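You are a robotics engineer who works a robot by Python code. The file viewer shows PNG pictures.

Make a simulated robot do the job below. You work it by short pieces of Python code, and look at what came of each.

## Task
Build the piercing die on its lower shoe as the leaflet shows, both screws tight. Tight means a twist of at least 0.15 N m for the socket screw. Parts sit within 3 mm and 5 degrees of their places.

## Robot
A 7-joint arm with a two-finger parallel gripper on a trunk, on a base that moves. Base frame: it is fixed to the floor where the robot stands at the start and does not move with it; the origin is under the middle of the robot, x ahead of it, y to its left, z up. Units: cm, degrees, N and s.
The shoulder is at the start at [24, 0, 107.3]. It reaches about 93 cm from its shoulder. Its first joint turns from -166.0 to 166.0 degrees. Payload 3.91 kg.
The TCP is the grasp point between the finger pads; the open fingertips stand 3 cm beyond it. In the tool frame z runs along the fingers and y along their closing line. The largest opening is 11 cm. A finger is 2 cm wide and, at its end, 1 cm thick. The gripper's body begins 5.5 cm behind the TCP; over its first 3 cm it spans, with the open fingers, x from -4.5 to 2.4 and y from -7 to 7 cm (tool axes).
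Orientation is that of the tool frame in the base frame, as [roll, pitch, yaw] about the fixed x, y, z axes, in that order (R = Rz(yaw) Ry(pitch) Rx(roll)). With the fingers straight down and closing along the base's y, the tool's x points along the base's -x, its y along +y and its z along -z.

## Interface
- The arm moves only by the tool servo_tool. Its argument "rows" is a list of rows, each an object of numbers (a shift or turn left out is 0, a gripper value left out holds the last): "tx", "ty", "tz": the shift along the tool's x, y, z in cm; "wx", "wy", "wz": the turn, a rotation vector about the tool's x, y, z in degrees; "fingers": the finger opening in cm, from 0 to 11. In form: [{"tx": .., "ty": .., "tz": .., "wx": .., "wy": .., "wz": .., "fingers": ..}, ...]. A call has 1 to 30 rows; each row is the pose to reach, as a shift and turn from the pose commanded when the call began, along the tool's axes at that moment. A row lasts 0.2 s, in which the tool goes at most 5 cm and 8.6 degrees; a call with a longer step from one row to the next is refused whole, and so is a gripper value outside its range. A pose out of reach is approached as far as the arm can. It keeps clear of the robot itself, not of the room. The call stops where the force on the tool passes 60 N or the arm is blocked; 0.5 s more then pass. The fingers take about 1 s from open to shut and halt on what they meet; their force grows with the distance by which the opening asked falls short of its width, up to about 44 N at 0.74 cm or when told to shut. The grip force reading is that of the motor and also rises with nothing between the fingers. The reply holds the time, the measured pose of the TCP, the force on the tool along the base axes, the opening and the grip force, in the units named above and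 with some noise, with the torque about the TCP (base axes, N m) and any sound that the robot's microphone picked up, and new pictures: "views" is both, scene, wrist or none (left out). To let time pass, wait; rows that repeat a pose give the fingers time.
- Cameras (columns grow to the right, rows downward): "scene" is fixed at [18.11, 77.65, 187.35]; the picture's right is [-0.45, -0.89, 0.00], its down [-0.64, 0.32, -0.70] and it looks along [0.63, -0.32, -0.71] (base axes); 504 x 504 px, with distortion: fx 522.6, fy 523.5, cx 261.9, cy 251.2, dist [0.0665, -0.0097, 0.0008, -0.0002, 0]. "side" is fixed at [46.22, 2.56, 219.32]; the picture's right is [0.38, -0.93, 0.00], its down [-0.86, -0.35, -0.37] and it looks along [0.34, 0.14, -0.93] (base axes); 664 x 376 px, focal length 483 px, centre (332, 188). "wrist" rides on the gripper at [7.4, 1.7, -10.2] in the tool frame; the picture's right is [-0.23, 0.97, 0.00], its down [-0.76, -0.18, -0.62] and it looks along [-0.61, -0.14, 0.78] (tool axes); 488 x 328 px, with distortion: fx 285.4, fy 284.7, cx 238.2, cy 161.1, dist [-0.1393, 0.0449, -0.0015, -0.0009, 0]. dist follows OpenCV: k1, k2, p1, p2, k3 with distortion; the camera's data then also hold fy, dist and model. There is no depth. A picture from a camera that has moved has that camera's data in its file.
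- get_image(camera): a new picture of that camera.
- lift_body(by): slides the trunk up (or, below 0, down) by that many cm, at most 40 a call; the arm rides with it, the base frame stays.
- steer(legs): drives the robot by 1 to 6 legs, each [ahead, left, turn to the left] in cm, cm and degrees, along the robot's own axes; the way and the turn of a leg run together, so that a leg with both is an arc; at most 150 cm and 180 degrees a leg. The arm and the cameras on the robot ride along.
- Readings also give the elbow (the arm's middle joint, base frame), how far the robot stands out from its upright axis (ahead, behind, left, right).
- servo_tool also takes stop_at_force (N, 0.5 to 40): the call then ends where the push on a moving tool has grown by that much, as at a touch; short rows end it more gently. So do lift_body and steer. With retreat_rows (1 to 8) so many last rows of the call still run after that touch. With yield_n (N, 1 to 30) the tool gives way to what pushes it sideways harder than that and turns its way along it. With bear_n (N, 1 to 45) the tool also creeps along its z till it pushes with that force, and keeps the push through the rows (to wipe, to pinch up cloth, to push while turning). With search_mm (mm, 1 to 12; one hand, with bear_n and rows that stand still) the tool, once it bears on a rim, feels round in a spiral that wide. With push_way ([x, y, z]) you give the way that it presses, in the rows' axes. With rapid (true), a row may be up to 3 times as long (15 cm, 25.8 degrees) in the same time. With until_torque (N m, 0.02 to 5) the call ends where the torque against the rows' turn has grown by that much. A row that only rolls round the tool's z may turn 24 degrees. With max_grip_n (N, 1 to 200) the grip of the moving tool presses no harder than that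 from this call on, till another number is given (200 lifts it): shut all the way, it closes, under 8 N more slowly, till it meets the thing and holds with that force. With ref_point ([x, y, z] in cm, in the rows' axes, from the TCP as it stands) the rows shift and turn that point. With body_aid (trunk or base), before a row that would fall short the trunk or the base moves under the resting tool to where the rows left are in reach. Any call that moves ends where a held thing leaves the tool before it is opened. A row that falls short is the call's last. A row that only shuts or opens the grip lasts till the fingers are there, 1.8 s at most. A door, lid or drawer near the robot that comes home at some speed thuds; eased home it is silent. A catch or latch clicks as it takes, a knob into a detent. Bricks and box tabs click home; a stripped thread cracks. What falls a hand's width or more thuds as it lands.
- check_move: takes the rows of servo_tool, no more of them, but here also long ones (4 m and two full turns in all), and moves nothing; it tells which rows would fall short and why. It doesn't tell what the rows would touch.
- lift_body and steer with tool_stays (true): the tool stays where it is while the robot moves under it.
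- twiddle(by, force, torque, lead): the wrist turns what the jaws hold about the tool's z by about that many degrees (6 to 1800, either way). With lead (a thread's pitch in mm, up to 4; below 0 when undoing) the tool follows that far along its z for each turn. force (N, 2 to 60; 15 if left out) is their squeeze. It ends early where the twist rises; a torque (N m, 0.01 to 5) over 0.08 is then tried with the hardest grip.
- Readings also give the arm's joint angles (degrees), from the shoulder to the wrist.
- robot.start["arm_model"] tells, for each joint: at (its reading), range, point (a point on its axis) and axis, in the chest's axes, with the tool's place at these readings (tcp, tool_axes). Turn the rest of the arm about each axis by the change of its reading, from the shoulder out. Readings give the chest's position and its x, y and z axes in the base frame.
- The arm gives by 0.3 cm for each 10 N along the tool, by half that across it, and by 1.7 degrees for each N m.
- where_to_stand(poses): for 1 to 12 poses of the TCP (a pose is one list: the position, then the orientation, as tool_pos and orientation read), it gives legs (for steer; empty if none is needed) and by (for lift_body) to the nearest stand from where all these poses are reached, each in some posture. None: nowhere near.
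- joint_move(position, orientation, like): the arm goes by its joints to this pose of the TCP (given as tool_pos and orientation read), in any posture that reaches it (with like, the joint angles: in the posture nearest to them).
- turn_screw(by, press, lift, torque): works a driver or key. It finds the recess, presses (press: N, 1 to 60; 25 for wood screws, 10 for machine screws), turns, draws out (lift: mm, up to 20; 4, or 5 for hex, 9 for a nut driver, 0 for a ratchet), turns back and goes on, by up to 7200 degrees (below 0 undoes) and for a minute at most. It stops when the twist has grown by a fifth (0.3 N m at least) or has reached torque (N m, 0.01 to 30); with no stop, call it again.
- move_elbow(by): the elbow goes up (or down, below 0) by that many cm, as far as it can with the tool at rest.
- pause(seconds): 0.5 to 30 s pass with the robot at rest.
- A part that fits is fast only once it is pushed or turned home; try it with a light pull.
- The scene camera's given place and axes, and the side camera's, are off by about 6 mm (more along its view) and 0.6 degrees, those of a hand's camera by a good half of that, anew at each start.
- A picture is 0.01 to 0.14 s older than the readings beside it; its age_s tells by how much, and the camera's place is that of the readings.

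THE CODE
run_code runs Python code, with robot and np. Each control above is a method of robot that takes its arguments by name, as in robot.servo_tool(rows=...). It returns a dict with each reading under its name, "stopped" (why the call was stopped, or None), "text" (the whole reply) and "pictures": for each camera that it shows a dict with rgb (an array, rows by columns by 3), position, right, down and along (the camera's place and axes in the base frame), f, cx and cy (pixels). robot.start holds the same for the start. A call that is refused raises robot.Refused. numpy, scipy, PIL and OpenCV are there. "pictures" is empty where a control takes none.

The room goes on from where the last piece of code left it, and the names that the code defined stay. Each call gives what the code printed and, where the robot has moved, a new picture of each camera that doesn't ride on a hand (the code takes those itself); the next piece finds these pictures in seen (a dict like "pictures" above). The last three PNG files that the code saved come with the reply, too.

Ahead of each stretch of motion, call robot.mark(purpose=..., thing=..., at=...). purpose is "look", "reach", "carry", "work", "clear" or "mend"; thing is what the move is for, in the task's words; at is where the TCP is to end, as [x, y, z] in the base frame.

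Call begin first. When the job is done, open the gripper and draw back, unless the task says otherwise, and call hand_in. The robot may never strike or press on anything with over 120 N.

Request:
begin()

```text
The code runs in /workdir/runs/start0.
time: 0.0
tool_pos: [21.32, 34.58, 118.98]
orientation: [180.0, 0.0, -180.0]
force: [-1.3, 0.4, -0.1]
ft_torque: [-0.03, 0.02, 0.03]
width: 10.99
gripper_force: 0.0
joint angles: [-26.8, 119.3, -56.2, 109.5, -49.3, 107.1, -28.3]
elbow: [49.52, 16.05, 126.95]
trunk travel left (down, up): [-58.8, 9.4]
robot x, y, heading: [0.24, -0.24, 0.0]
stands out: [56.8, 34.0, 41.6, 34.0]
chest position: [13.89, -0.13, 107.32]
chest axes: [[1.0, 0.0, 0.0], [0.0, 1.0, 0.0], [0.0, 0.0, 1.0]]
at 0 s; pictures: scene, side
```

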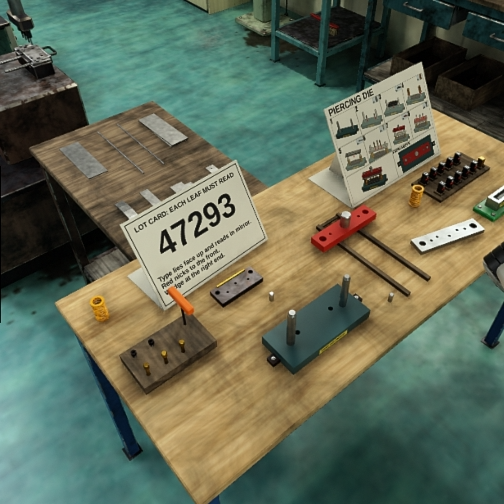

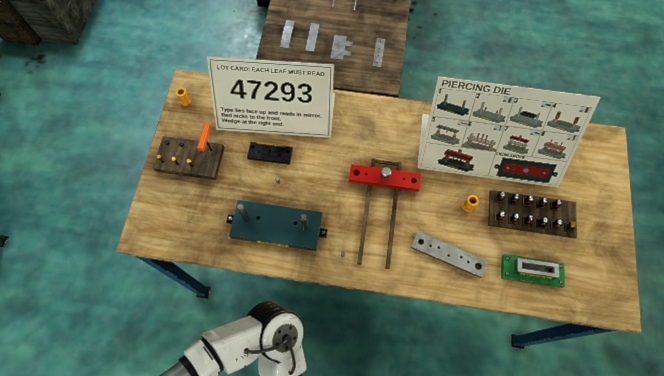

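```python
from PIL import Image
import cv2
print(robot.start.keys())
print(robot.start['arm_model'])
for k,v in robot.start['pictures'].items():
    print(k,{a:b for a,b in v.items() if a!='rgb'})
def crop(p,box,s,name):
    im=Image.fromarray(p['rgb'] if isinstance(p,dict) else p).crop(box); im=im.resize((int(im.width*s),int(im.height*s)),Image.LANCZOS); im.save(name)
P=robot.start['pictures']
crop(P['side'],(410,65,610,195),6,'a.png')
crop(P['scene'],(310,55,450,215),6,'b.png')
w=robot.get_image(camera='wrist')
print(w.keys())
print({a:b for a,b in w['pictures']['wrist'].items() if a!='rgb'})
Image.fromarray(w['pictures']['wrist']['rgb']).save('c.png')
```

```text
dict_keys(['stopped', 'text', 'time', 'tool_pos', 'orientation', 'force', 'ft_torque', 'width', 'gripper_force', 'joint angles', 'elbow', 'trunk travel left (down, up)', 'robot x, y, heading', 'stands out', 'chest position', 'chest axes', 'pictures', 'arm_model'])
{'at': [-26.77, 119.29, -56.16, 109.5, -49.28, 107.11, -28.26], 'range': [[-164.0, 164.0], [-66.0, 124.0], [-147.0, 147.0], [2.0, 147.0], [-164.0, 164.0], [-115.0, 115.0], [-172.0, 172.0]], 'point': [[10.0, 0.0, 10.0], [10.0, 0.0, 0.0], [18.41, 4.24, 5.28], [35.85, 16.33, 19.33], [28.02, 23.57, 24.92], [7.41, 34.64, 32.13], [7.41, 34.64, 25.13]], 'axis': [[0.0, 0.0, -1.0], [0.4504, -0.8928, 0.0], [0.7787, 0.3928, 0.4892], [-0.112, -0.6802, 0.7244], [-0.8419, 0.4522, 0.2945], [-0.4732, -0.881, 0.0001], [-0.0003, 0.0, -1.0]], 'slides': [False, False, False, False, False, False, False], 'tcp': [7.4, 34.64, 11.63], 'tool_axes': [[-1.0, -0.0004, 0.0003], [-0.0004, 1.0, 0.0], [-0.0003, 0.0, -1.0]]}
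scene {'position': array([ 18.11,  77.65, 187.35]), 'right': array([-0.452, -0.892,  0.   ]), 'down': array([-0.635 ,  0.3218, -0.7023]), 'along': array([ 0.6264, -0.3174, -0.7119]), 'f': 522.6, 'cx': 261.9, 'cy': 251.2, 'fy': 523.5, 'dist': array([ 0.0665, -0.0097,  0.0008, -0.0002,  0.    ]), 'model': 'radial', 'age_s': 0.098}
wrist {'position': array([ 13.98,  36.34, 129.08]), 'right': array([2.282e-01, 9.736e-01, 3.000e-04]), 'down': array([ 0.7621, -0.1788,  0.6224]), 'along': array([ 0.606 , -0.1418, -0.7827]), 'f': 285.4, 'cx': 238.2, 'cy': 161.1, 'fy': 284.7, 'dist': array([-0.1393,  0.0449, -0.0015, -0.0009,  0.    ]), 'model': 'radial', 'age_s': 0.022}
side {'position': array([ 46.22,   2.56, 219.32]), 'right': array([ 0.3769, -0.9263,  0.    ]), 'down': array([-0.861 , -0.3503, -0.3688]), 'along': array([ 0.3416,  0.139 , -0.9295]), 'f': 482.7, 'cx': 332.0, 'cy': 188.0, 'age_s': 0.086}
dict_keys(['stopped', 'text', 'taken', 'pictures'])
{'position': array([ 13.98,  36.34, 129.08]), 'right': array([2.282e-01, 9.736e-01, 3.000e-04]), 'down': array([ 0.7621, -0.1788,  0.6224]), 'along': array([ 0.606 , -0.1418, -0.7827]), 'f': 285.4, 'cx': 238.2, 'cy': 161.1, 'fy': 284.7, 'dist': array([-0.1393,  0.0449, -0.0015, -0.0009,  0.    ]), 'model': 'radial', 'age_s': 0.022}
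at 0 s; pictures: a.png, b.png, c.png
```

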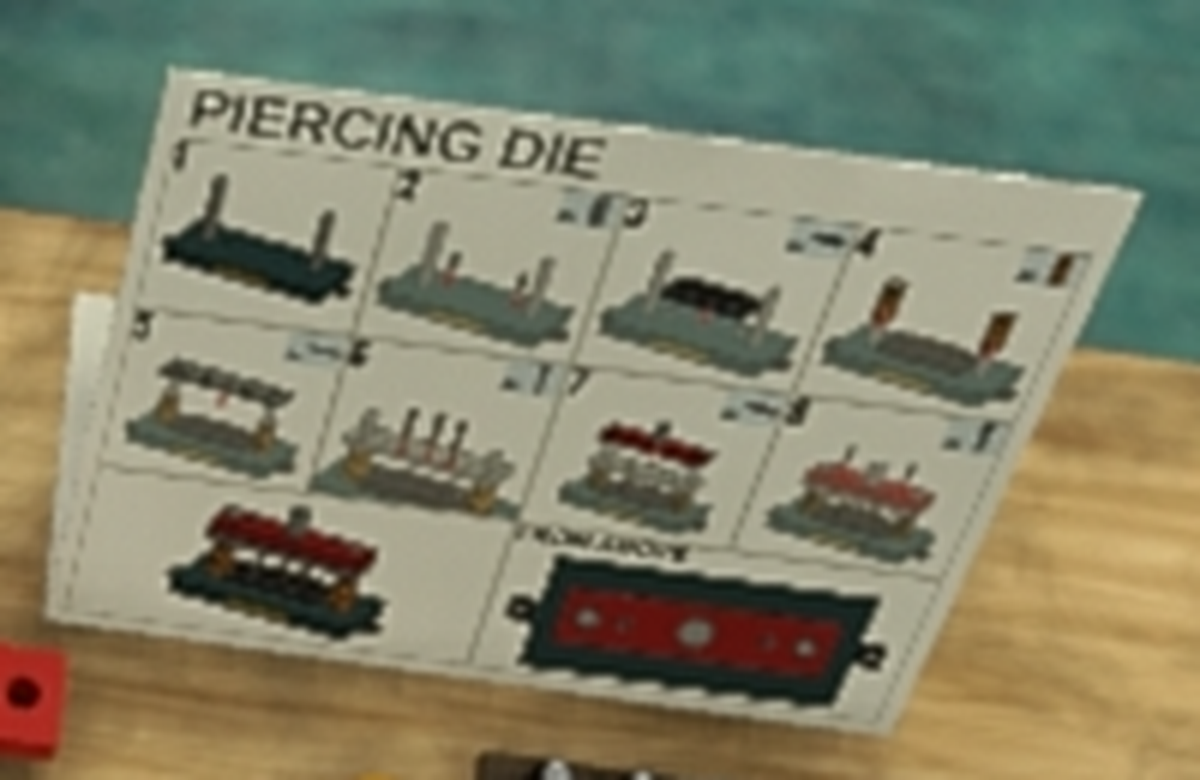

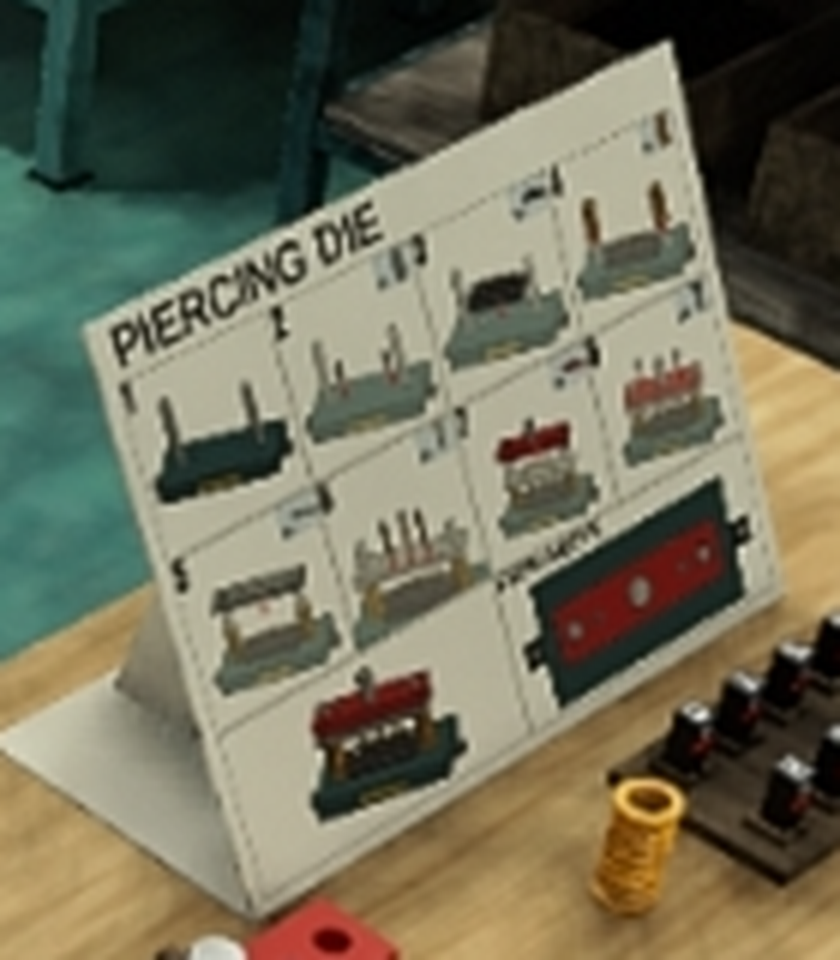

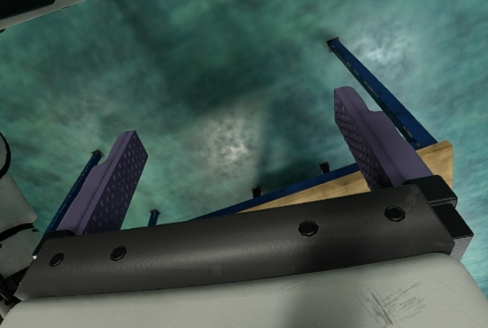

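```python
def avg(cam,n=8):
    ims=[]
    for i in range(n):
        p=robot.get_image(camera=cam)['pictures'][cam]; ims.append(p['rgb'].astype(float))
    q=dict(p); q['rgb']=np.clip(np.mean(ims,0)+.5,0,255).astype(np.uint8); q['sd']=np.std(ims,0).mean(); return q
S0=avg('scene',12); D0=avg('side',12)
print(S0['sd'],D0['sd'])
crop(S0,(80,260,290,410),6,'a.png')
crop(S0,(250,190,450,380),6,'b.png')
crop(D0,(140,80,360,265),6,'c.png')
```

```text
0.7150789525732884 0.7373064586402415
at 0 s; pictures: a.png, b.png, c.png
```

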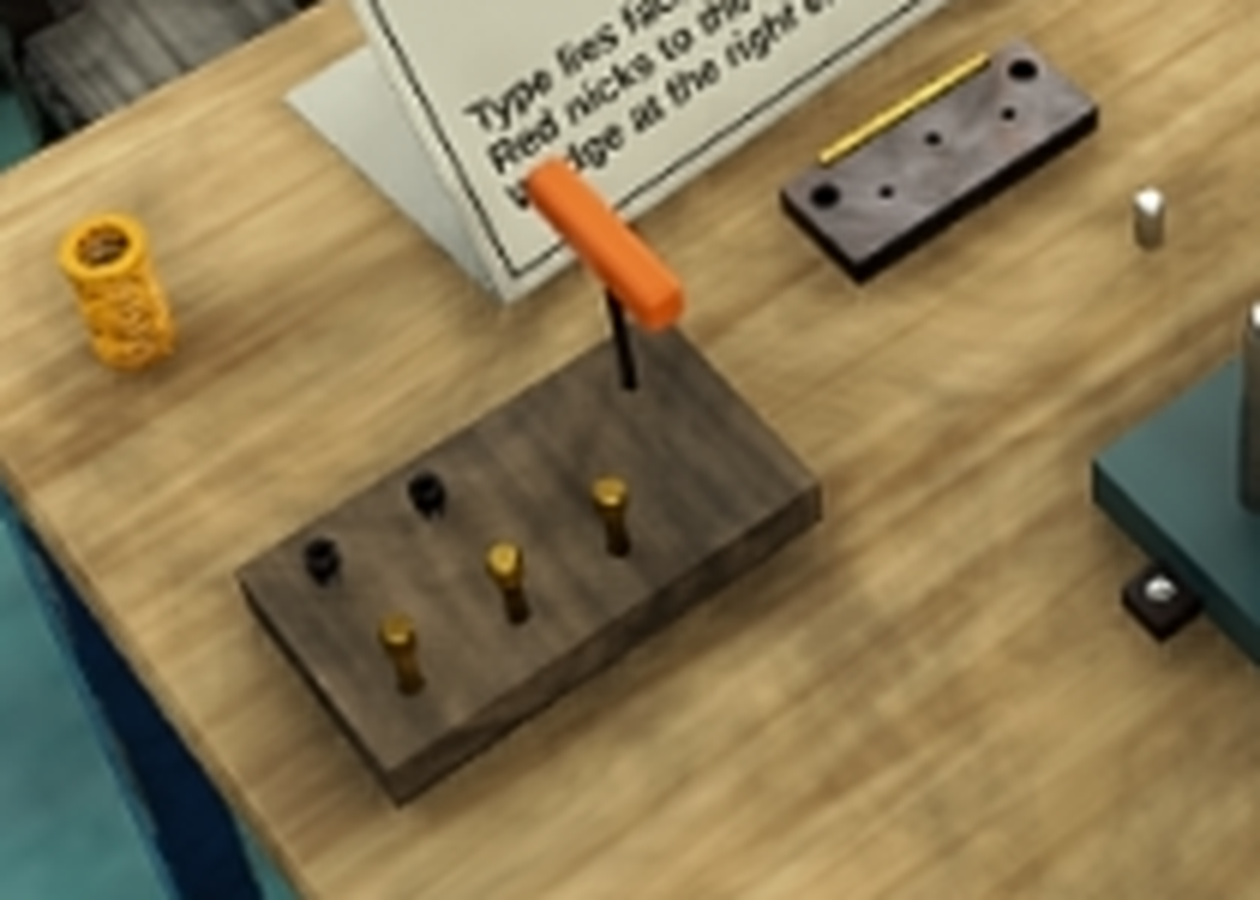

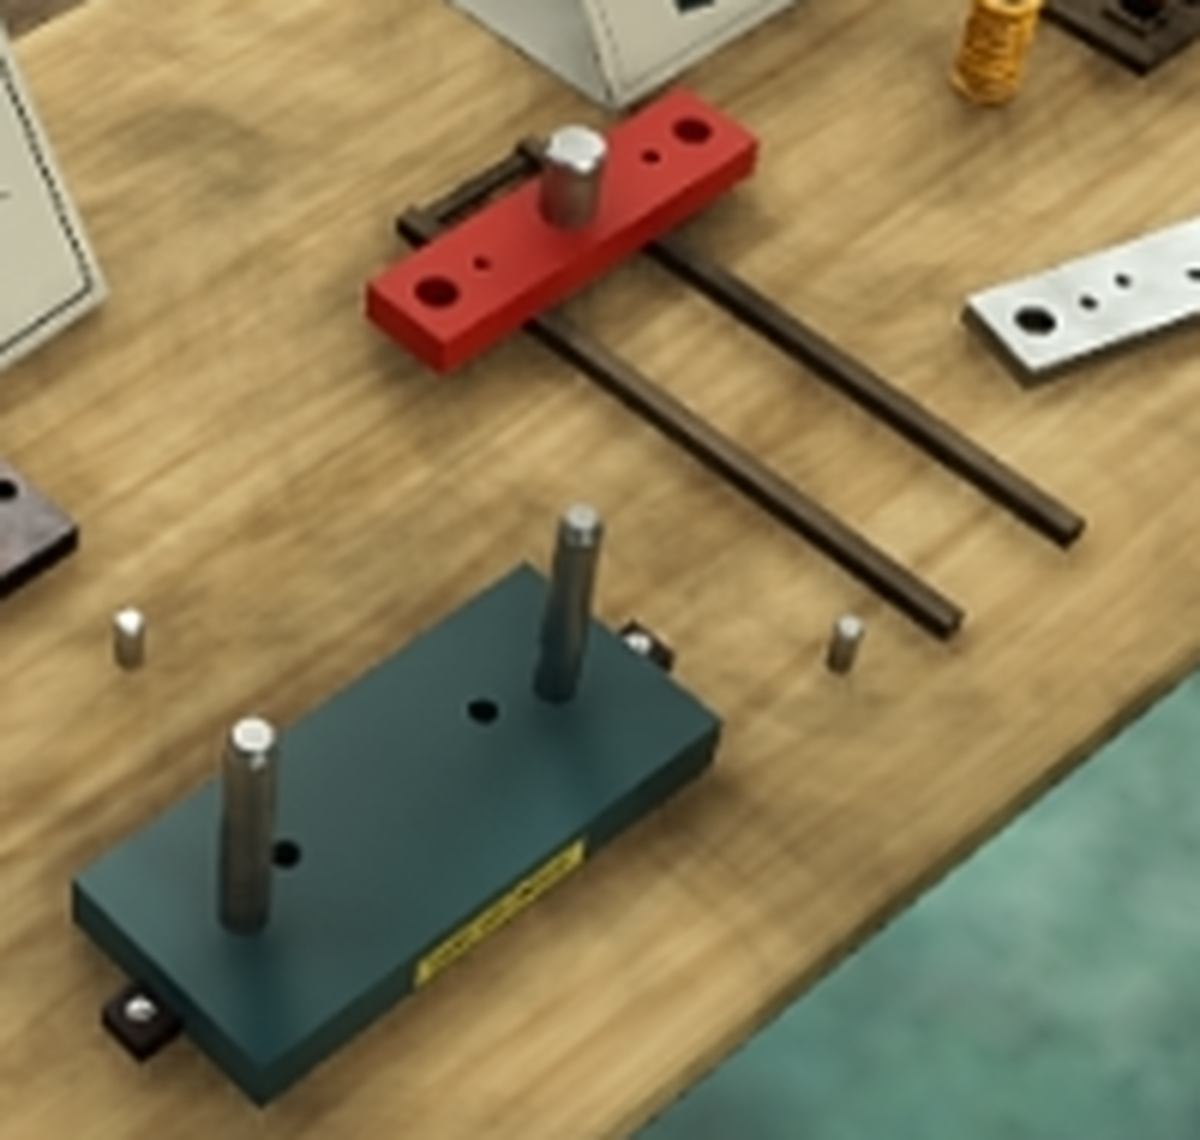

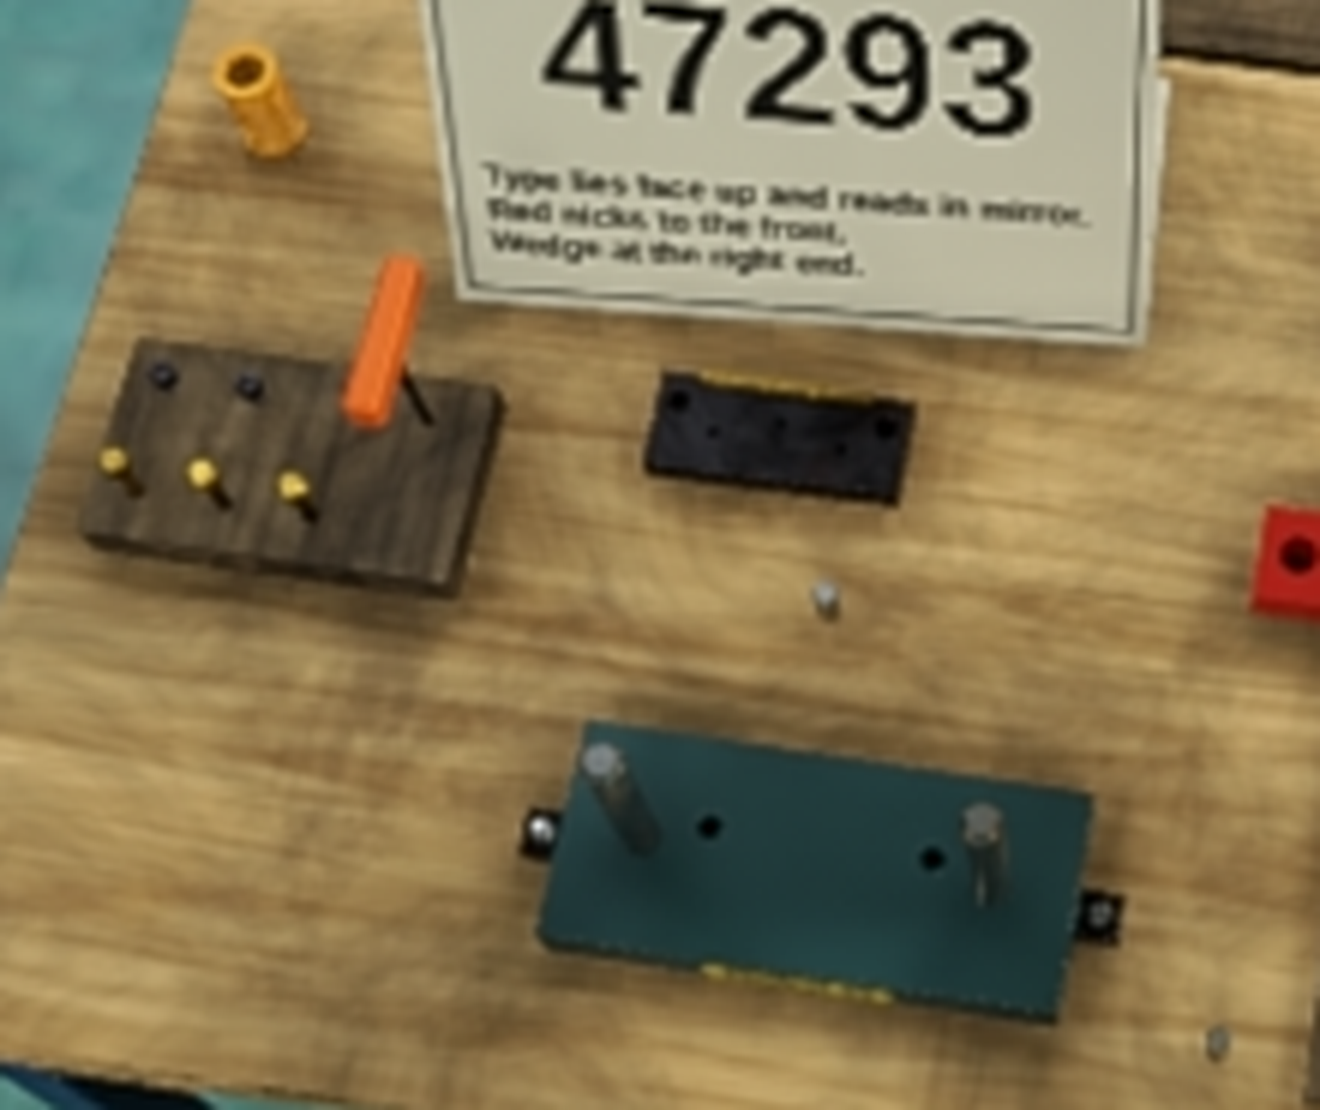

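```python
from scipy.spatial.transform import Rotation as Rot
from scipy.optimize import least_squares
np.set_printoptions(precision=2,suppress=True)
def KD(p):
    K=np.array([[p['f'],0,p['cx']],[0,p.get('fy',p['f']),p['cy']],[0,0,1.]]); d=np.array(p.get('dist',np.zeros(5)),float); return K,d
def Rc(p):
    R=np.array([p['right'],p['down'],p['along']],float); u,s,vt=np.linalg.svd(R); return u@vt
def ray(p,uv):
    K,d=KD(p); n=cv2.undistortPointsIter(np.array([[uv]],float),K,d,None,None,(3,50,1e-9))[0,0]
    v=Rc(p).T@np.array([n[0],n[1],1.]); return np.array(p['position'],float),v/np.linalg.norm(v)
def proj(p,X):
    K,d=KD(p); X=np.atleast_2d(np.array(X,float)); Xc=(X-np.array(p['position']))@Rc(p).T
    return cv2.projectPoints(Xc,np.zeros(3),np.zeros(3),K,d)[0][:,0,:]
def onz(p,uv,z):
    o,v=ray(p,uv); return o+v*(z-o[2])/v[2]
def tri(obs):
    A=np.zeros((3,3));b=np.zeros(3);rs=[]
    for p,uv in obs:
        o,v=ray(p,uv);M=np.eye(3)-np.outer(v,v);A+=M;b+=M@o;rs.append((o,M))
    X=np.linalg.solve(A,b); return X,max(np.linalg.norm(M@(X-o)) for o,M in rs)
def px(box,s,u,v): return (box[0]+(u+.5)/s-.5,box[1]+(v+.5)/s-.5)
A=lambda u,v:px((80,260),6,u,v);B=lambda u,v:px((250,190),6,u,v);C=lambda u,v:px((140,80),6,u,v)
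pairs={'pilL':(B(253,735),C(601,759)),'pilR':(B(581,518),C(982,819)),'holeL':(B(285,854),C(709,826)),'holeR':(B(483,711),C(931,858)),
'dowA':(B(129,620),C(824,593)),'dowB':(B(850,626),C(1217,1036)),'springA':(A(103,244),C(245,69)),
'dieL':(A(824,195),C(678,401)),'dieR':(A(1022,69),C(886,427)),
'p1':(A(397,630),C(113,461)),'p2':(A(505,558),C(201,472)),'p3':(A(609,490),C(292,485)),'s1':(A(321,553),C(162,374)),'s2':(A(426,487),C(249,385)),
'shoeBL':(B(74,880),C(587,720)),'shoeBR':(B(526,563),C(1094,796)),'shoeFR':(B(722,720),C(1058,1012)),'shoeFL':(B(262,1070),C(539,932)),'keyhole':(A(629,387),C(428,421))}
T={}
for k,(a,b) in pairs.items():
    T[k],e=tri([(S0,a),(D0,b)]); print(k,T[k],round(e,2))
crop(D0,(335,145,515,295),7,'a.png')
crop(S0,(390,140,504,270),8,'b.png')
crop(D0,(415,70,605,190),7,'c.png')
```

```text
pilL [76.37 41.03 99.57] 0.03
pilR [80.34 24.59 98.79] 0.01
holeL [77.97 38.25 88.83] 0.02
holeR [80.43 27.85 88.9 ] 0.01
dowA [90.93 38.19 88.84] 0.04
dowB [77.53 12.19 88.86] 0.04
springA [104.95  76.75  92.31] 0.09
dieL [98.04 49.66 87.83] 0.0
dieR [100.64  39.3   87.88] 0.01
p1 [83.03 72.   92.33] 0.01
p2 [84.08 67.71 92.41] 0.01
p3 [85.18 63.38 92.28] 0.01
s1 [88.79 73.3  90.23] 0.04
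s2 [89.9  69.02 90.14] 0.03
shoeBL [80.6  45.98 88.77] 0.0
shoeBR [86.29 21.98 88.72] 0.06
shoeFR [75.93 19.47 88.62] 0.03
shoeFL [70.36 43.51 88.38] 0.03
keyhole [91.96 60.47 88.63] 0.03
at 0 s; pictures: a.png, b.png, c.png
```

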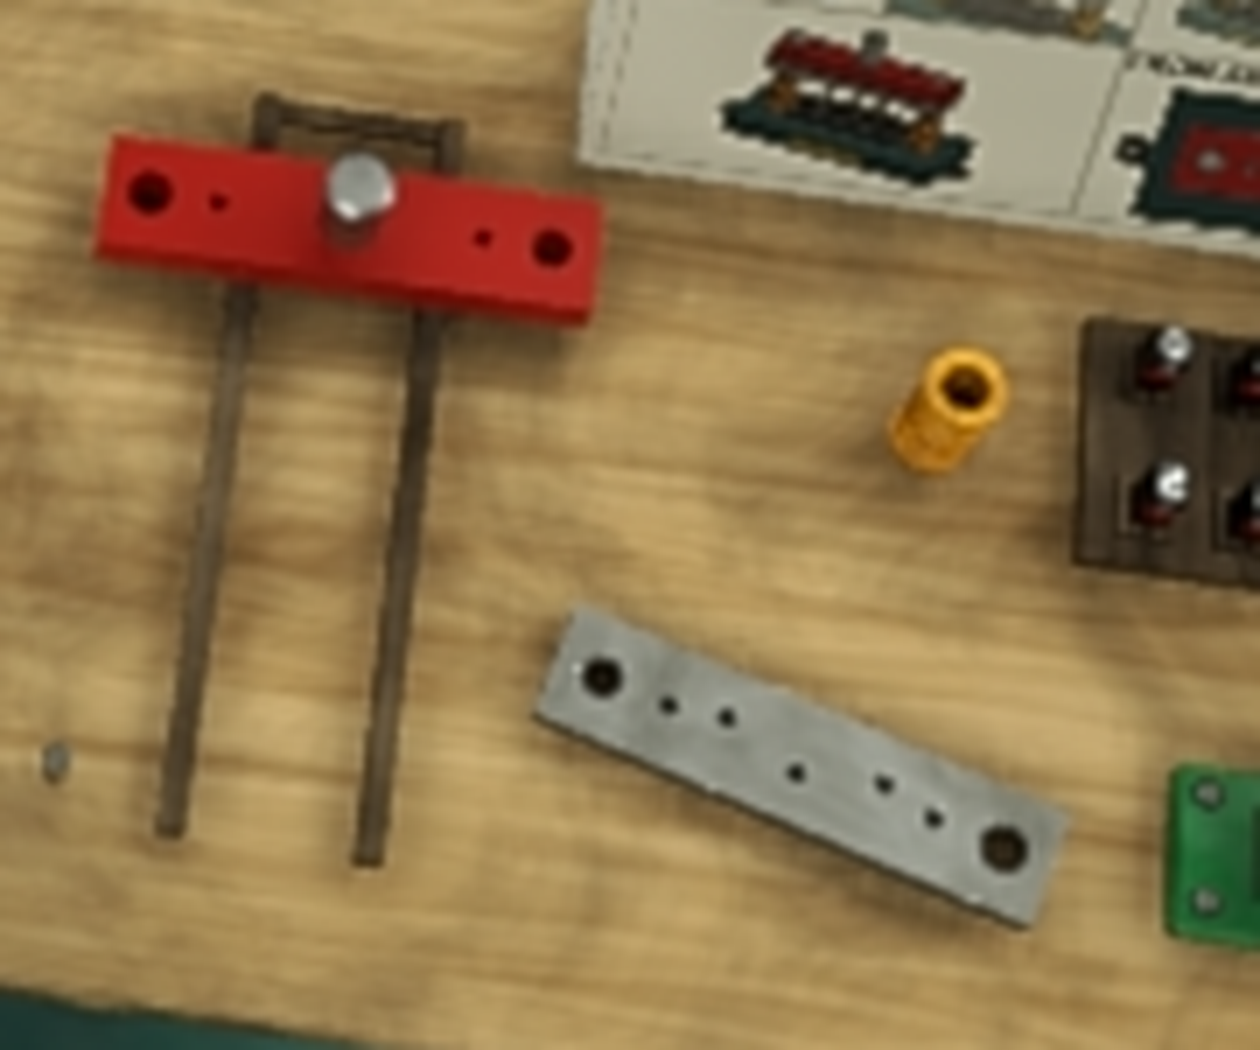

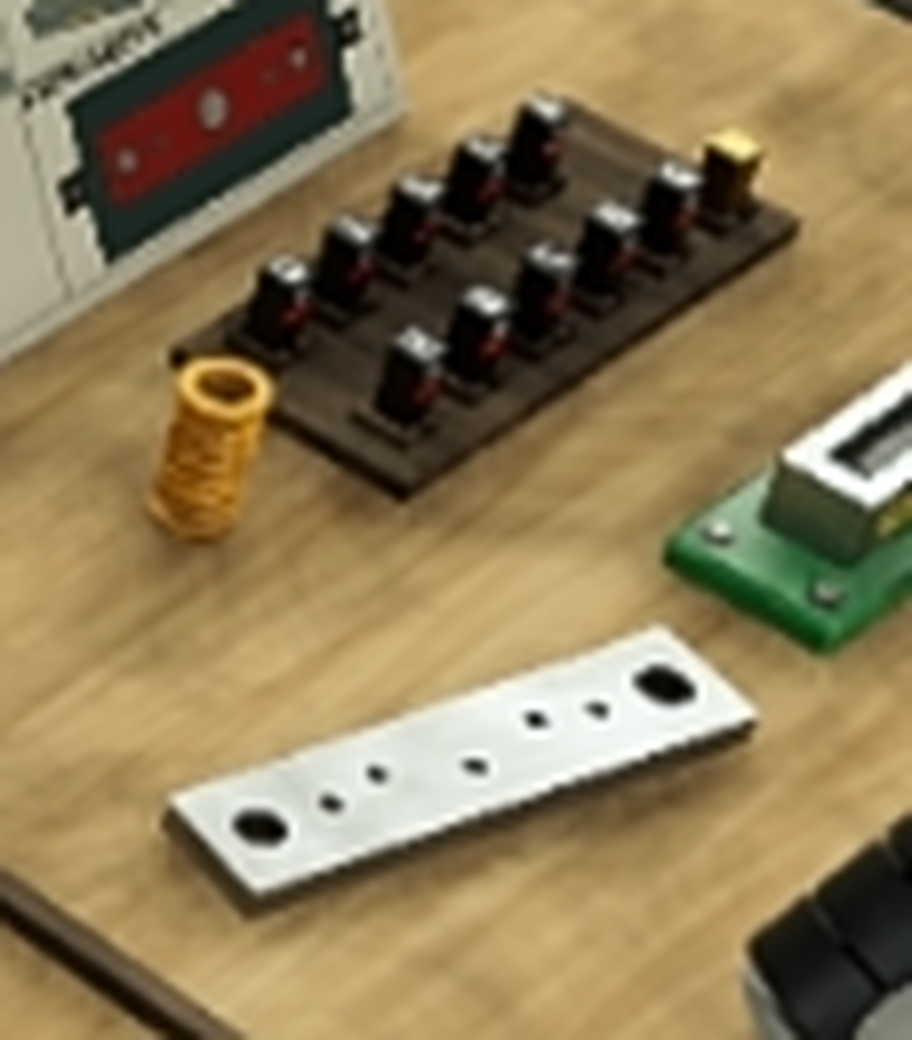

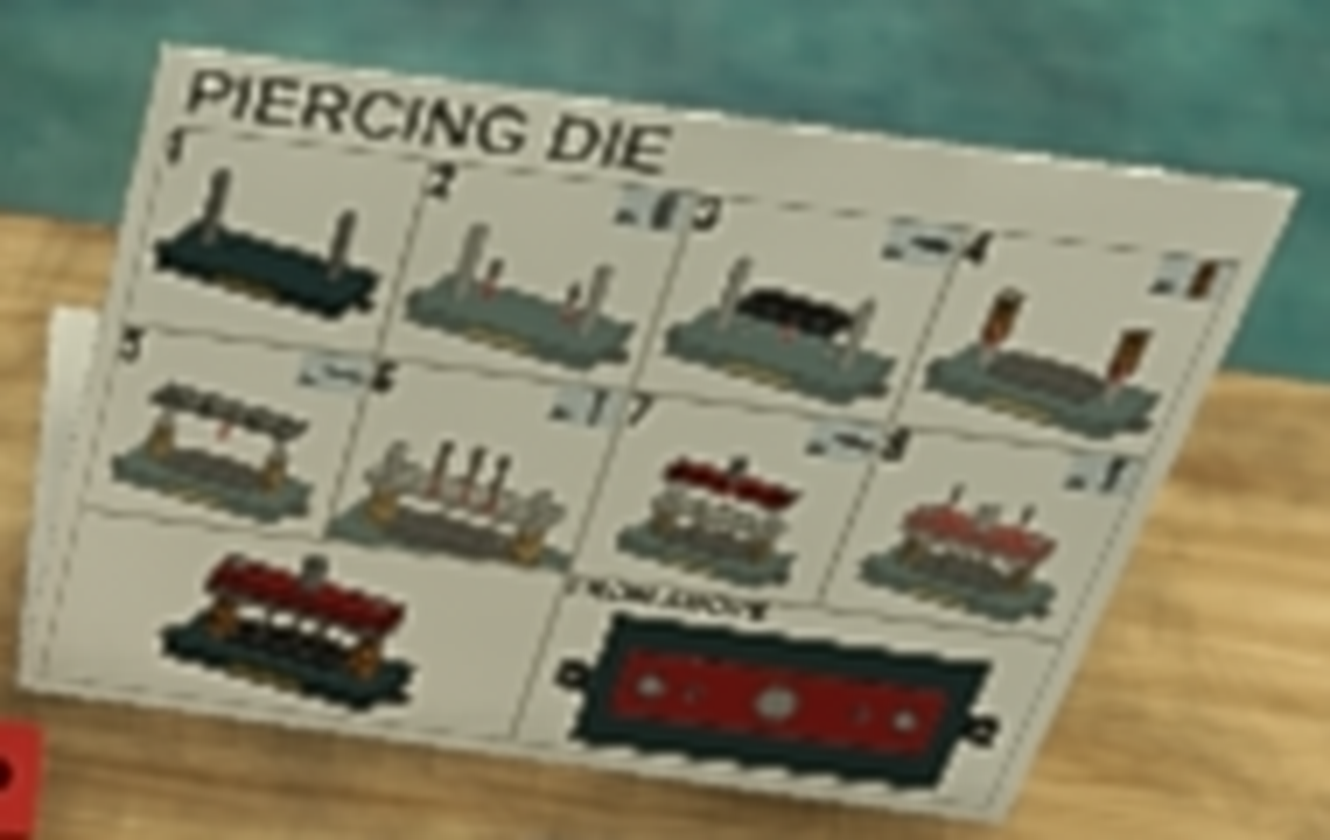

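```python
E=lambda u,v:px((335,145),7,u,v);F=lambda u,v:px((390,140),8,u,v)
pairs2={'redL':(B(437,291),E(150,191)),'redR':(B(692,131),E(551,248)),'redsL':(B(482,263),E(218,202)),'redsR':(B(651,157),E(483,238)),'shank':(B(576,147),E(361,186)),
'springB':(F(226,385),E(965,386)),'plL':(F(261,828),E(602,677)),'plR':(F(665,685),E(1003,849)),'pl1':(F(330,803),E(668,705)),'pl2':(F(376,773),E(727,717)),'pl3':(F(475,766),E(796,772)),'pl4':(F(535,719),E(884,784)),'pl5':(F(597,710),E(934,819)),
'plc1':(F(168,803),E(581,603)),'plc2':(F(660,625),E(1072,815)),'plc3':(F(760,713),E(1030,920)),'plc4':(F(256,895),E(535,708)),
'die1':(A(886,191),C(714,431)),'die2':(A(933,138),C(780,424)),'die3':(A(1009,114),C(841,448)),
'diec1':(A(781,191),C(664,372)),'diec2':(A(1020,38),C(917,404)),'diec3':(A(1099,106),C(899,499)),'diec4':(A(858,264),C(645,467)),
'keyB':(A(548,166),C(402,262)),'keyF':(A(664,300),C(368,412)),
'rack1':(A(238,574),C(141,338)),'rack3':(A(820,482),C(452,580)),'rack4':(A(392,770),C(82,526)),
'card_tl':((120,226),(208,57)),'card_tr':((236,160),(333,63)),'card_bl':((165,309),(216,129)),'card_br':((267,239),(330,137)),
'leaf_tl':((324,109),(438,76)),'leaf_tr':((422,62),(600,97)),'leaf_bl':((353,207),(418,168)),'leaf_br':((441,154),(558,187)),
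'tabFL':((203,504),(118,249)),'tabBL':((55,303),(175,69))}
for k,(a,b) in pairs2.items():
    T[k],e=tri([(S0,a),(D0,b)]); print(k,T[k],round(e,2))
def ortho(p,c,z,wx,wy,res=0.04,ang=0):
    # top view: up = +x rotated by ang, left=+y
    n=int(wx/res);m=int(wy/res)
    a=(wx/2-(np.arange(n)+.5)*res)[:,None]*np.ones((1,m)); b=(wy/2-(np.arange(m)+.5)*res)[None,:]*np.ones((n,1))
    ca,sa=np.cos(np.radians(ang)),np.sin(np.radians(ang))
    X=np.stack([c[0]+ca*a-sa*b,c[1]+sa*a+ca*b,np.full_like(a,z)],-1)
    uv=fproj(p,X.reshape(-1,3)).reshape(n,m,2).astype(np.float32)
    im=cv2.remap(p['rgb'],uv[...,0],uv[...,1],cv2.INTER_CUBIC)
    return im,X
def fproj(p,X):
    K,d=KD(p); Xc=(np.atleast_2d(X)-np.array(p['position']))@Rc(p).T
    x=Xc[:,0]/Xc[:,2];y=Xc[:,1]/Xc[:,2];r2=x*x+y*y;g=1+d[0]*r2+d[1]*r2*r2+d[4]*r2**3
    xd=x*g+2*d[2]*x*y+d[3]*(r2+2*x*x);yd=y*g+d[2]*(r2+2*y*y)+2*d[3]*x*y
    return np.stack([K[0,0]*xd+K[0,2],K[1,1]*yd+K[1,2]],-1)
im,X=ortho(D0,(92,22),87,70,140,0.1); Image.fromarray(im).save('a.png')
im,X=ortho(S0,(92,22),87,70,140,0.1); Image.fromarray(im).save('b.png')
```

```text
redL [101.19  17.33  89.65] 0.05
redR [105.04   0.96  89.68] 0.06
redsL [101.84  14.54  89.61] 0.02
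redsR [104.39   3.72  89.67] 0.07
shank [103.16   9.08  93.31] 0.03
springB [104.32 -16.26  92.44] 0.09
plL [89.05 -6.9  87.63] 0.03
plR [ 88.3  -23.7   87.78] 0.03
pl1 [88.93 -9.71 87.67] 0.03
pl2 [ 89.36 -12.04  87.7 ] 0.01
pl3 [ 88.21 -15.28  87.64] 0.06
pl4 [ 89.06 -18.64  87.69] 0.04
pl5 [ 88.47 -20.88  87.65] 0.03
plc1 [91.75 -5.19 87.26] 0.07
plc2 [ 90.75 -25.85  87.69] 0.05
plc3 [ 85.85 -25.48  87.83] 0.16
plc4 [86.81 -4.86 87.43] 0.1
die1 [97.21 47.27 87.72] 0.04
die2 [98.81 44.34 87.85] 0.01
die3 [98.7  40.91 87.8 ] 0.06
diec1 [99.32 51.1  87.55] 0.04
diec2 [102.54  38.46  87.58] 0.0
diec3 [97.41 37.18 87.6 ] 0.05
diec4 [94.27 49.76 87.48] 0.06
keyB [95.59 61.21 98.32] 0.02
keyF [88.33 59.46 97.44] 0.07
rack1 [90.71 76.23 88.43] 0.04
rack3 [84.8  55.54 88.22] 0.04
rack4 [80.39 73.69 88.48] 0.07
card_tl [111.25  66.73 106.39] 0.11
card_tr [121.84  32.95 107.18] 0.37
card_bl [99.3  62.84 87.37] 0.08
card_br [110.41  29.34  86.6 ] 0.05
leaf_tl [124.99   4.62 112.57] 0.16
leaf_tr [134.24 -35.82 112.82] 0.27
leaf_bl [110.49   0.89  87.08] 0.01
leaf_br [120.04 -39.42  86.97] 0.26
tabFL [54.87 71.44 85.86] 0.38
tabBL [114.49  85.98  86.16] 0.23
at 0 s; pictures: a.png, b.png
```

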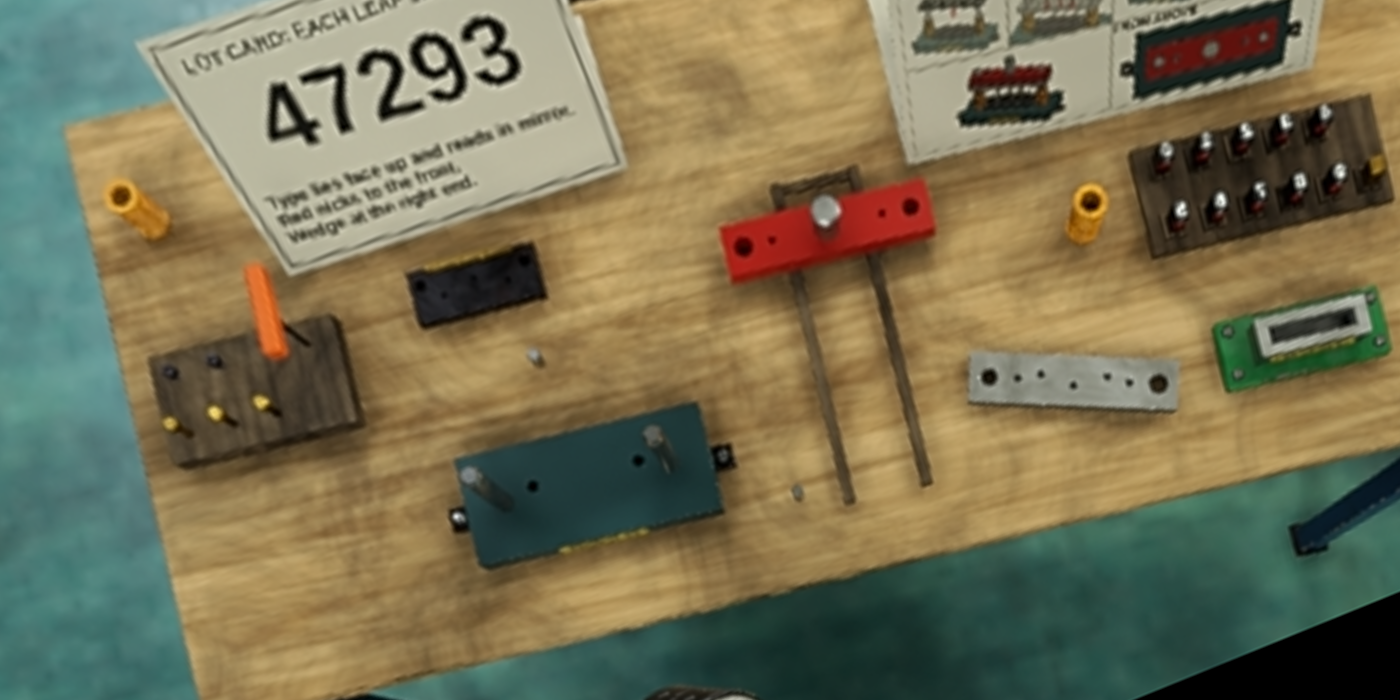

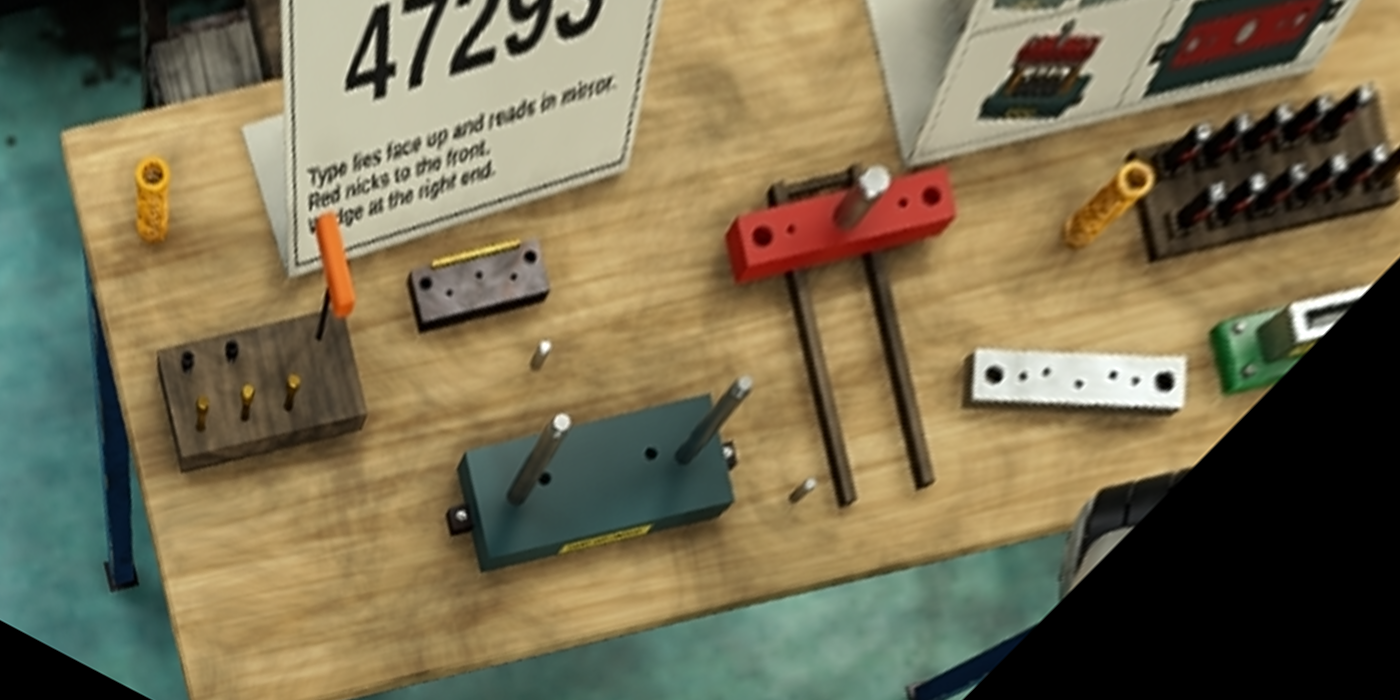

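```python
AM=robot.start['arm_model']
q0=np.array(AM['at']);PT=np.array(AM['point']);AX=np.array(AM['axis']);AX/=np.linalg.norm(AX,axis=1)[:,None];RG=np.array(AM['range'])
def fk(q):
    R=np.eye(3);t=np.zeros(3);pts=[]
    for i in range(7):
        pts.append(R@PT[i]+t)
        Ri=Rot.from_rotvec(AX[i]*np.radians(q[i]-q0[i])).as_matrix()
        t=t+R@(PT[i]-Ri@PT[i]);R=R@Ri
    return R@np.array(AM['tcp'])+t,R@np.array(AM['tool_axes']).T,np.array(pts)
for q in ([0,0,0,0,0,0,0],[0,90,0,0,0,0,0],[0,120,0,90,0,30,0],[0,90,0,147,0,0,0]):
    p,R,pts=fk(np.array(q,float));print(q,p,'\n',R,'\n',pts[[1,3,4,5]], np.linalg.norm(pts[5]-pts[1]))
ps=[robot.get_image(camera='wrist')['pictures']['wrist'] for i in range(10)]
print(np.array([p['position'] for p in ps]).T); print(np.array([p['along'] for p in ps]).T*100)
W0=avg('wrist',8); crop(W0,(0,0,488,328),3,'a.png')
help(robot.servo_tool)
print([m for m in dir(robot) if not m.startswith('_')])
```

```text
[0, 0, 0, 0, 0, 0, 0] [ 10.01  -0.01 -92.49] 
 [[-1. -0.  0.]
 [-0.  1. -0.]
 [-0. -0. -1.]] 
 [[ 10.     0.     0.  ]
 [ 13.54  -0.   -36.  ]
 [ 10.01  -0.01 -47.51]
 [ 10.01  -0.01 -71.99]] 71.99353312958435
[0, 90, 0, 0, 0, 0, 0] [102.49  -0.01   0.01] 
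 [[ 0.  0.  1.]
 [-0.  1. -0.]
 [-1. -0.  0.]] 
 [[10.    0.    0.  ]
 [46.   -0.    3.54]
 [57.51 -0.01  0.01]
 [81.99 -0.01  0.01]] 71.99353312958435
[0, 120, 0, 90, 0, 30, 0] [ 6.71 -0.01 64.25] 
 [[ 0.5   0.   -0.87]
 [-0.    1.    0.  ]
 [ 0.87  0.    0.5 ]] 
 [[10.    0.    0.  ]
 [39.41 -0.   21.06]
 [36.71 -0.01 32.8 ]
 [24.47 -0.01 54.  ]] 55.901217491435766
[0, 90, 0, 147, 0, 0, 0] [ 0.54 -0.   37.26] 
 [[ 0.54  0.   -0.84]
 [-0.    1.    0.  ]
 [ 0.84  0.    0.54]] 
 [[10.    0.    0.  ]
 [46.   -0.    3.54]
 [38.27 -0.01 12.76]
 [17.73 -0.01 26.1 ]] 27.219151078702865
[[ 13.98  13.98  13.98  13.98  13.98  13.98  13.98  13.98  13.98  13.98]
 [ 36.34  36.34  36.34  36.34  36.34  36.34  36.34  36.34  36.34  36.34]
 [129.08 129.08 129.08 129.08 129.08 129.08 129.08 129.08 129.08 129.08]]
[[ 60.6   60.6   60.6   60.6   60.6   60.6   60.6   60.6   60.6   60.6 ]
 [-14.18 -14.18 -14.18 -14.18 -14.18 -14.18 -14.18 -14.18 -14.18 -14.18]
 [-78.27 -78.27 -78.27 -78.27 -78.27 -78.27 -78.27 -78.27 -78.27 -78.27]]
Help on function call in module __main__:

call(**given)

['Refused', 'start']
at 0 s; pictures: a.png
```

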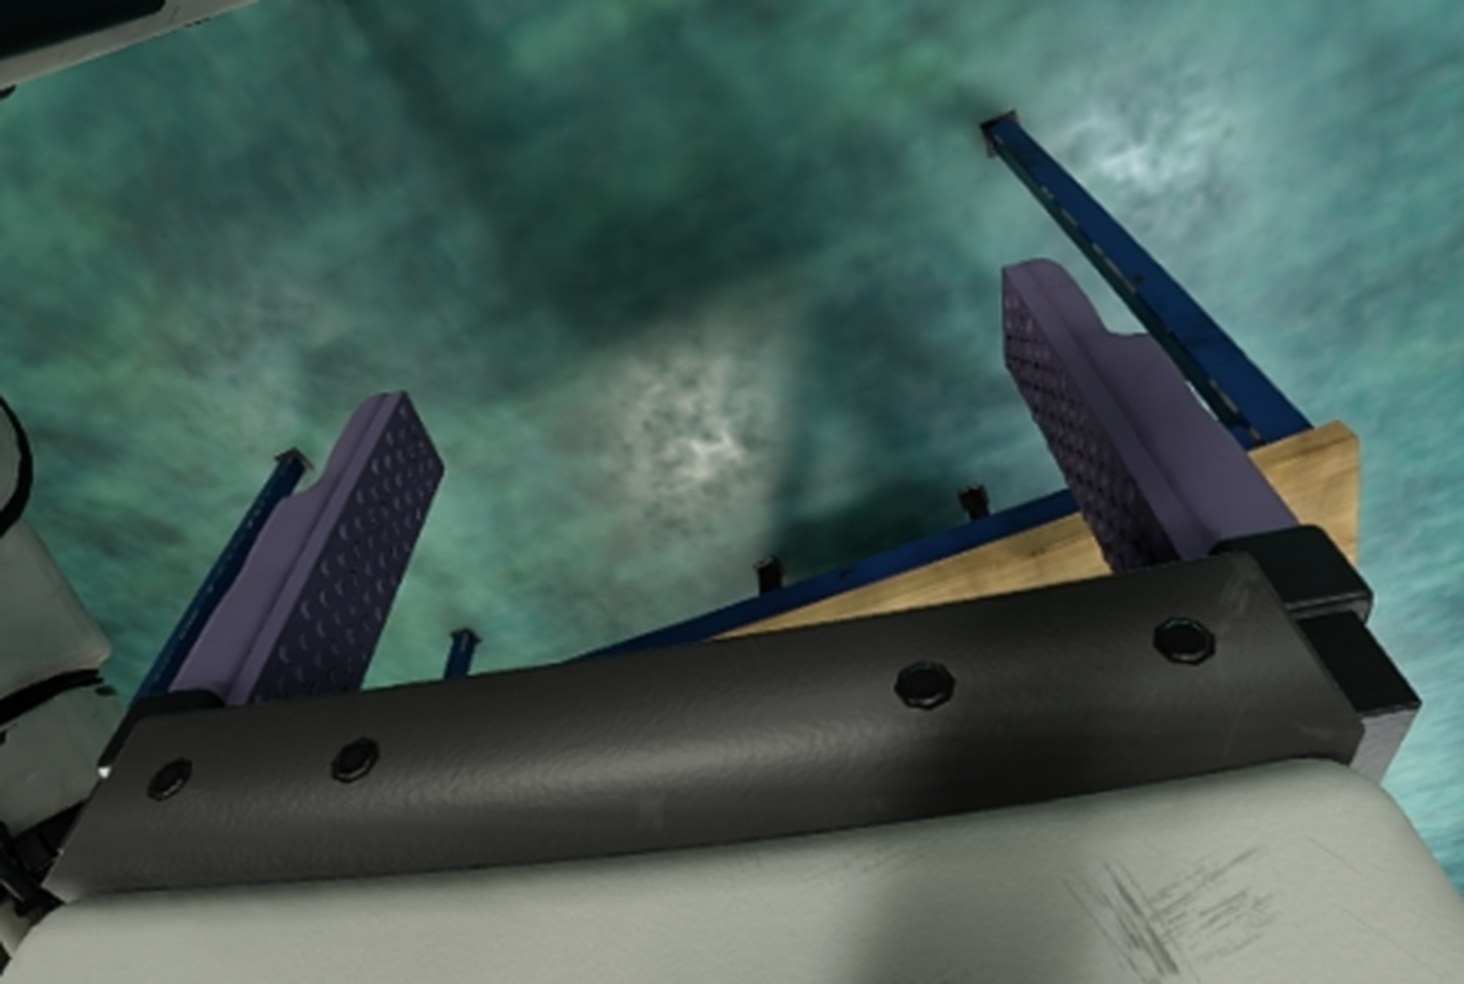

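```python
TH=13.5
NV=np.array([np.cos(np.radians(TH)),np.sin(np.radians(TH)),0]);TV=np.array([-NV[1],NV[0],0]);ZV=np.array([0,0,1.])
def RR(phi,tau=0,rho=0): return Rot.from_euler('xyz',[180+rho,-tau,phi],degrees=True).as_matrix()
def ptr(R,near=40):
    r,p,y=Rot.from_matrix(R).as_euler('xyz',degrees=True)
    return np.array([(y-near+180)%360-180+near,-p,(r%360)-180])
LOG=[]
def show(r):
    LOG.append(r)
    print(' | '.join(f"{k}: {r[k]}" for k in ['time','stopped','tool_pos','orientation','force','ft_torque','width','gripper_force','joint angles','elbow'] if k in r))
    ex=[l for l in r['text'].split('\n') if not any(l.startswith(k) for k in ['time','tool_pos','orientation','force:','ft_torque','width','gripper_force','joint angles','elbow','trunk travel','robot x','stands out','chest'])]
    if ex: print('   ',ex)
# finger tip check in the wrist picture
w=robot.start['pictures']['wrist']
R0=RR(180);p0=np.array(robot.start['tool_pos'])
print(proj(w,[p0+R0@np.array(v) for v in [(1,-5.5,3),(-1,-5.5,3),(1,5.5,3),(-1,5.5,3)]])*3+1)
goal=31*NV+38*TV
d=Rot.from_euler('z',-TH/2,degrees=True).apply(goal)
print(goal,d)
tcp=goal+Rot.from_euler('z',TH,degrees=True).apply(p0)
robot.mark(purpose='reach',thing='dowel pin',at=[float(v) for v in tcp])
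r=robot.steer(legs=[[float(d[0]),float(d[1]),TH]]);print(r['text'])
w=robot.get_image(camera='wrist')['pictures']['wrist'];print({a:b for a,b in w.items() if a!='rgb'})
R=Rot.from_euler('xyz',r['orientation'],degrees=True).as_matrix();print(R.T@(w['position']-r['tool_pos']))
```

```text
[[ 403.27  372.06]
 [ 448.13  458.39]
 [1026.99  240.08]
 [1029.31  344.72]]
[21.27 44.19  0.  ] [26.32 41.38  0.  ]
time: 4.0
tool_pos: [33.39, 82.88, 119.07]
orientation: [180.0, -0.1, -166.0]
force: [-0.2, 0.0, 0.5]
ft_torque: [0.01, -0.02, -0.03]
width: 10.99
gripper_force: 0.1
joint angles: [-26.8, 119.3, -56.2, 109.5, -49.3, 107.1, -28.3]
elbow: [65.31, 71.91, 126.6]
trunk travel left (down, up): [-58.8, 9.4]
robot x, y, heading: [21.15, 44.21, 13.9]
stands out: [56.8, 34.0, 41.7, 34.0]
chest position: [34.69, 47.51, 107.48]
chest axes: [[0.9706, 0.2409, -0.0003], [-0.2409, 0.9706, -0.0002], [0.0002, 0.0003, 1.0]]
{'position': array([ 25.87,  82.85, 129.04]), 'right': array([-0.01,  1.  , -0.  ]), 'down': array([0.78, 0.01, 0.62]), 'along': array([ 0.62,  0.01, -0.78]), 'f': 285.4, 'cx': 238.2, 'cy': 161.1, 'fy': 284.7, 'dist': array([-0.14,  0.04, -0.  , -0.  ,  0.  ]), 'model': 'radial', 'age_s': 0.048}
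[ 7.32  1.79 -9.96]
at 4 s; pictures: scene, side
```

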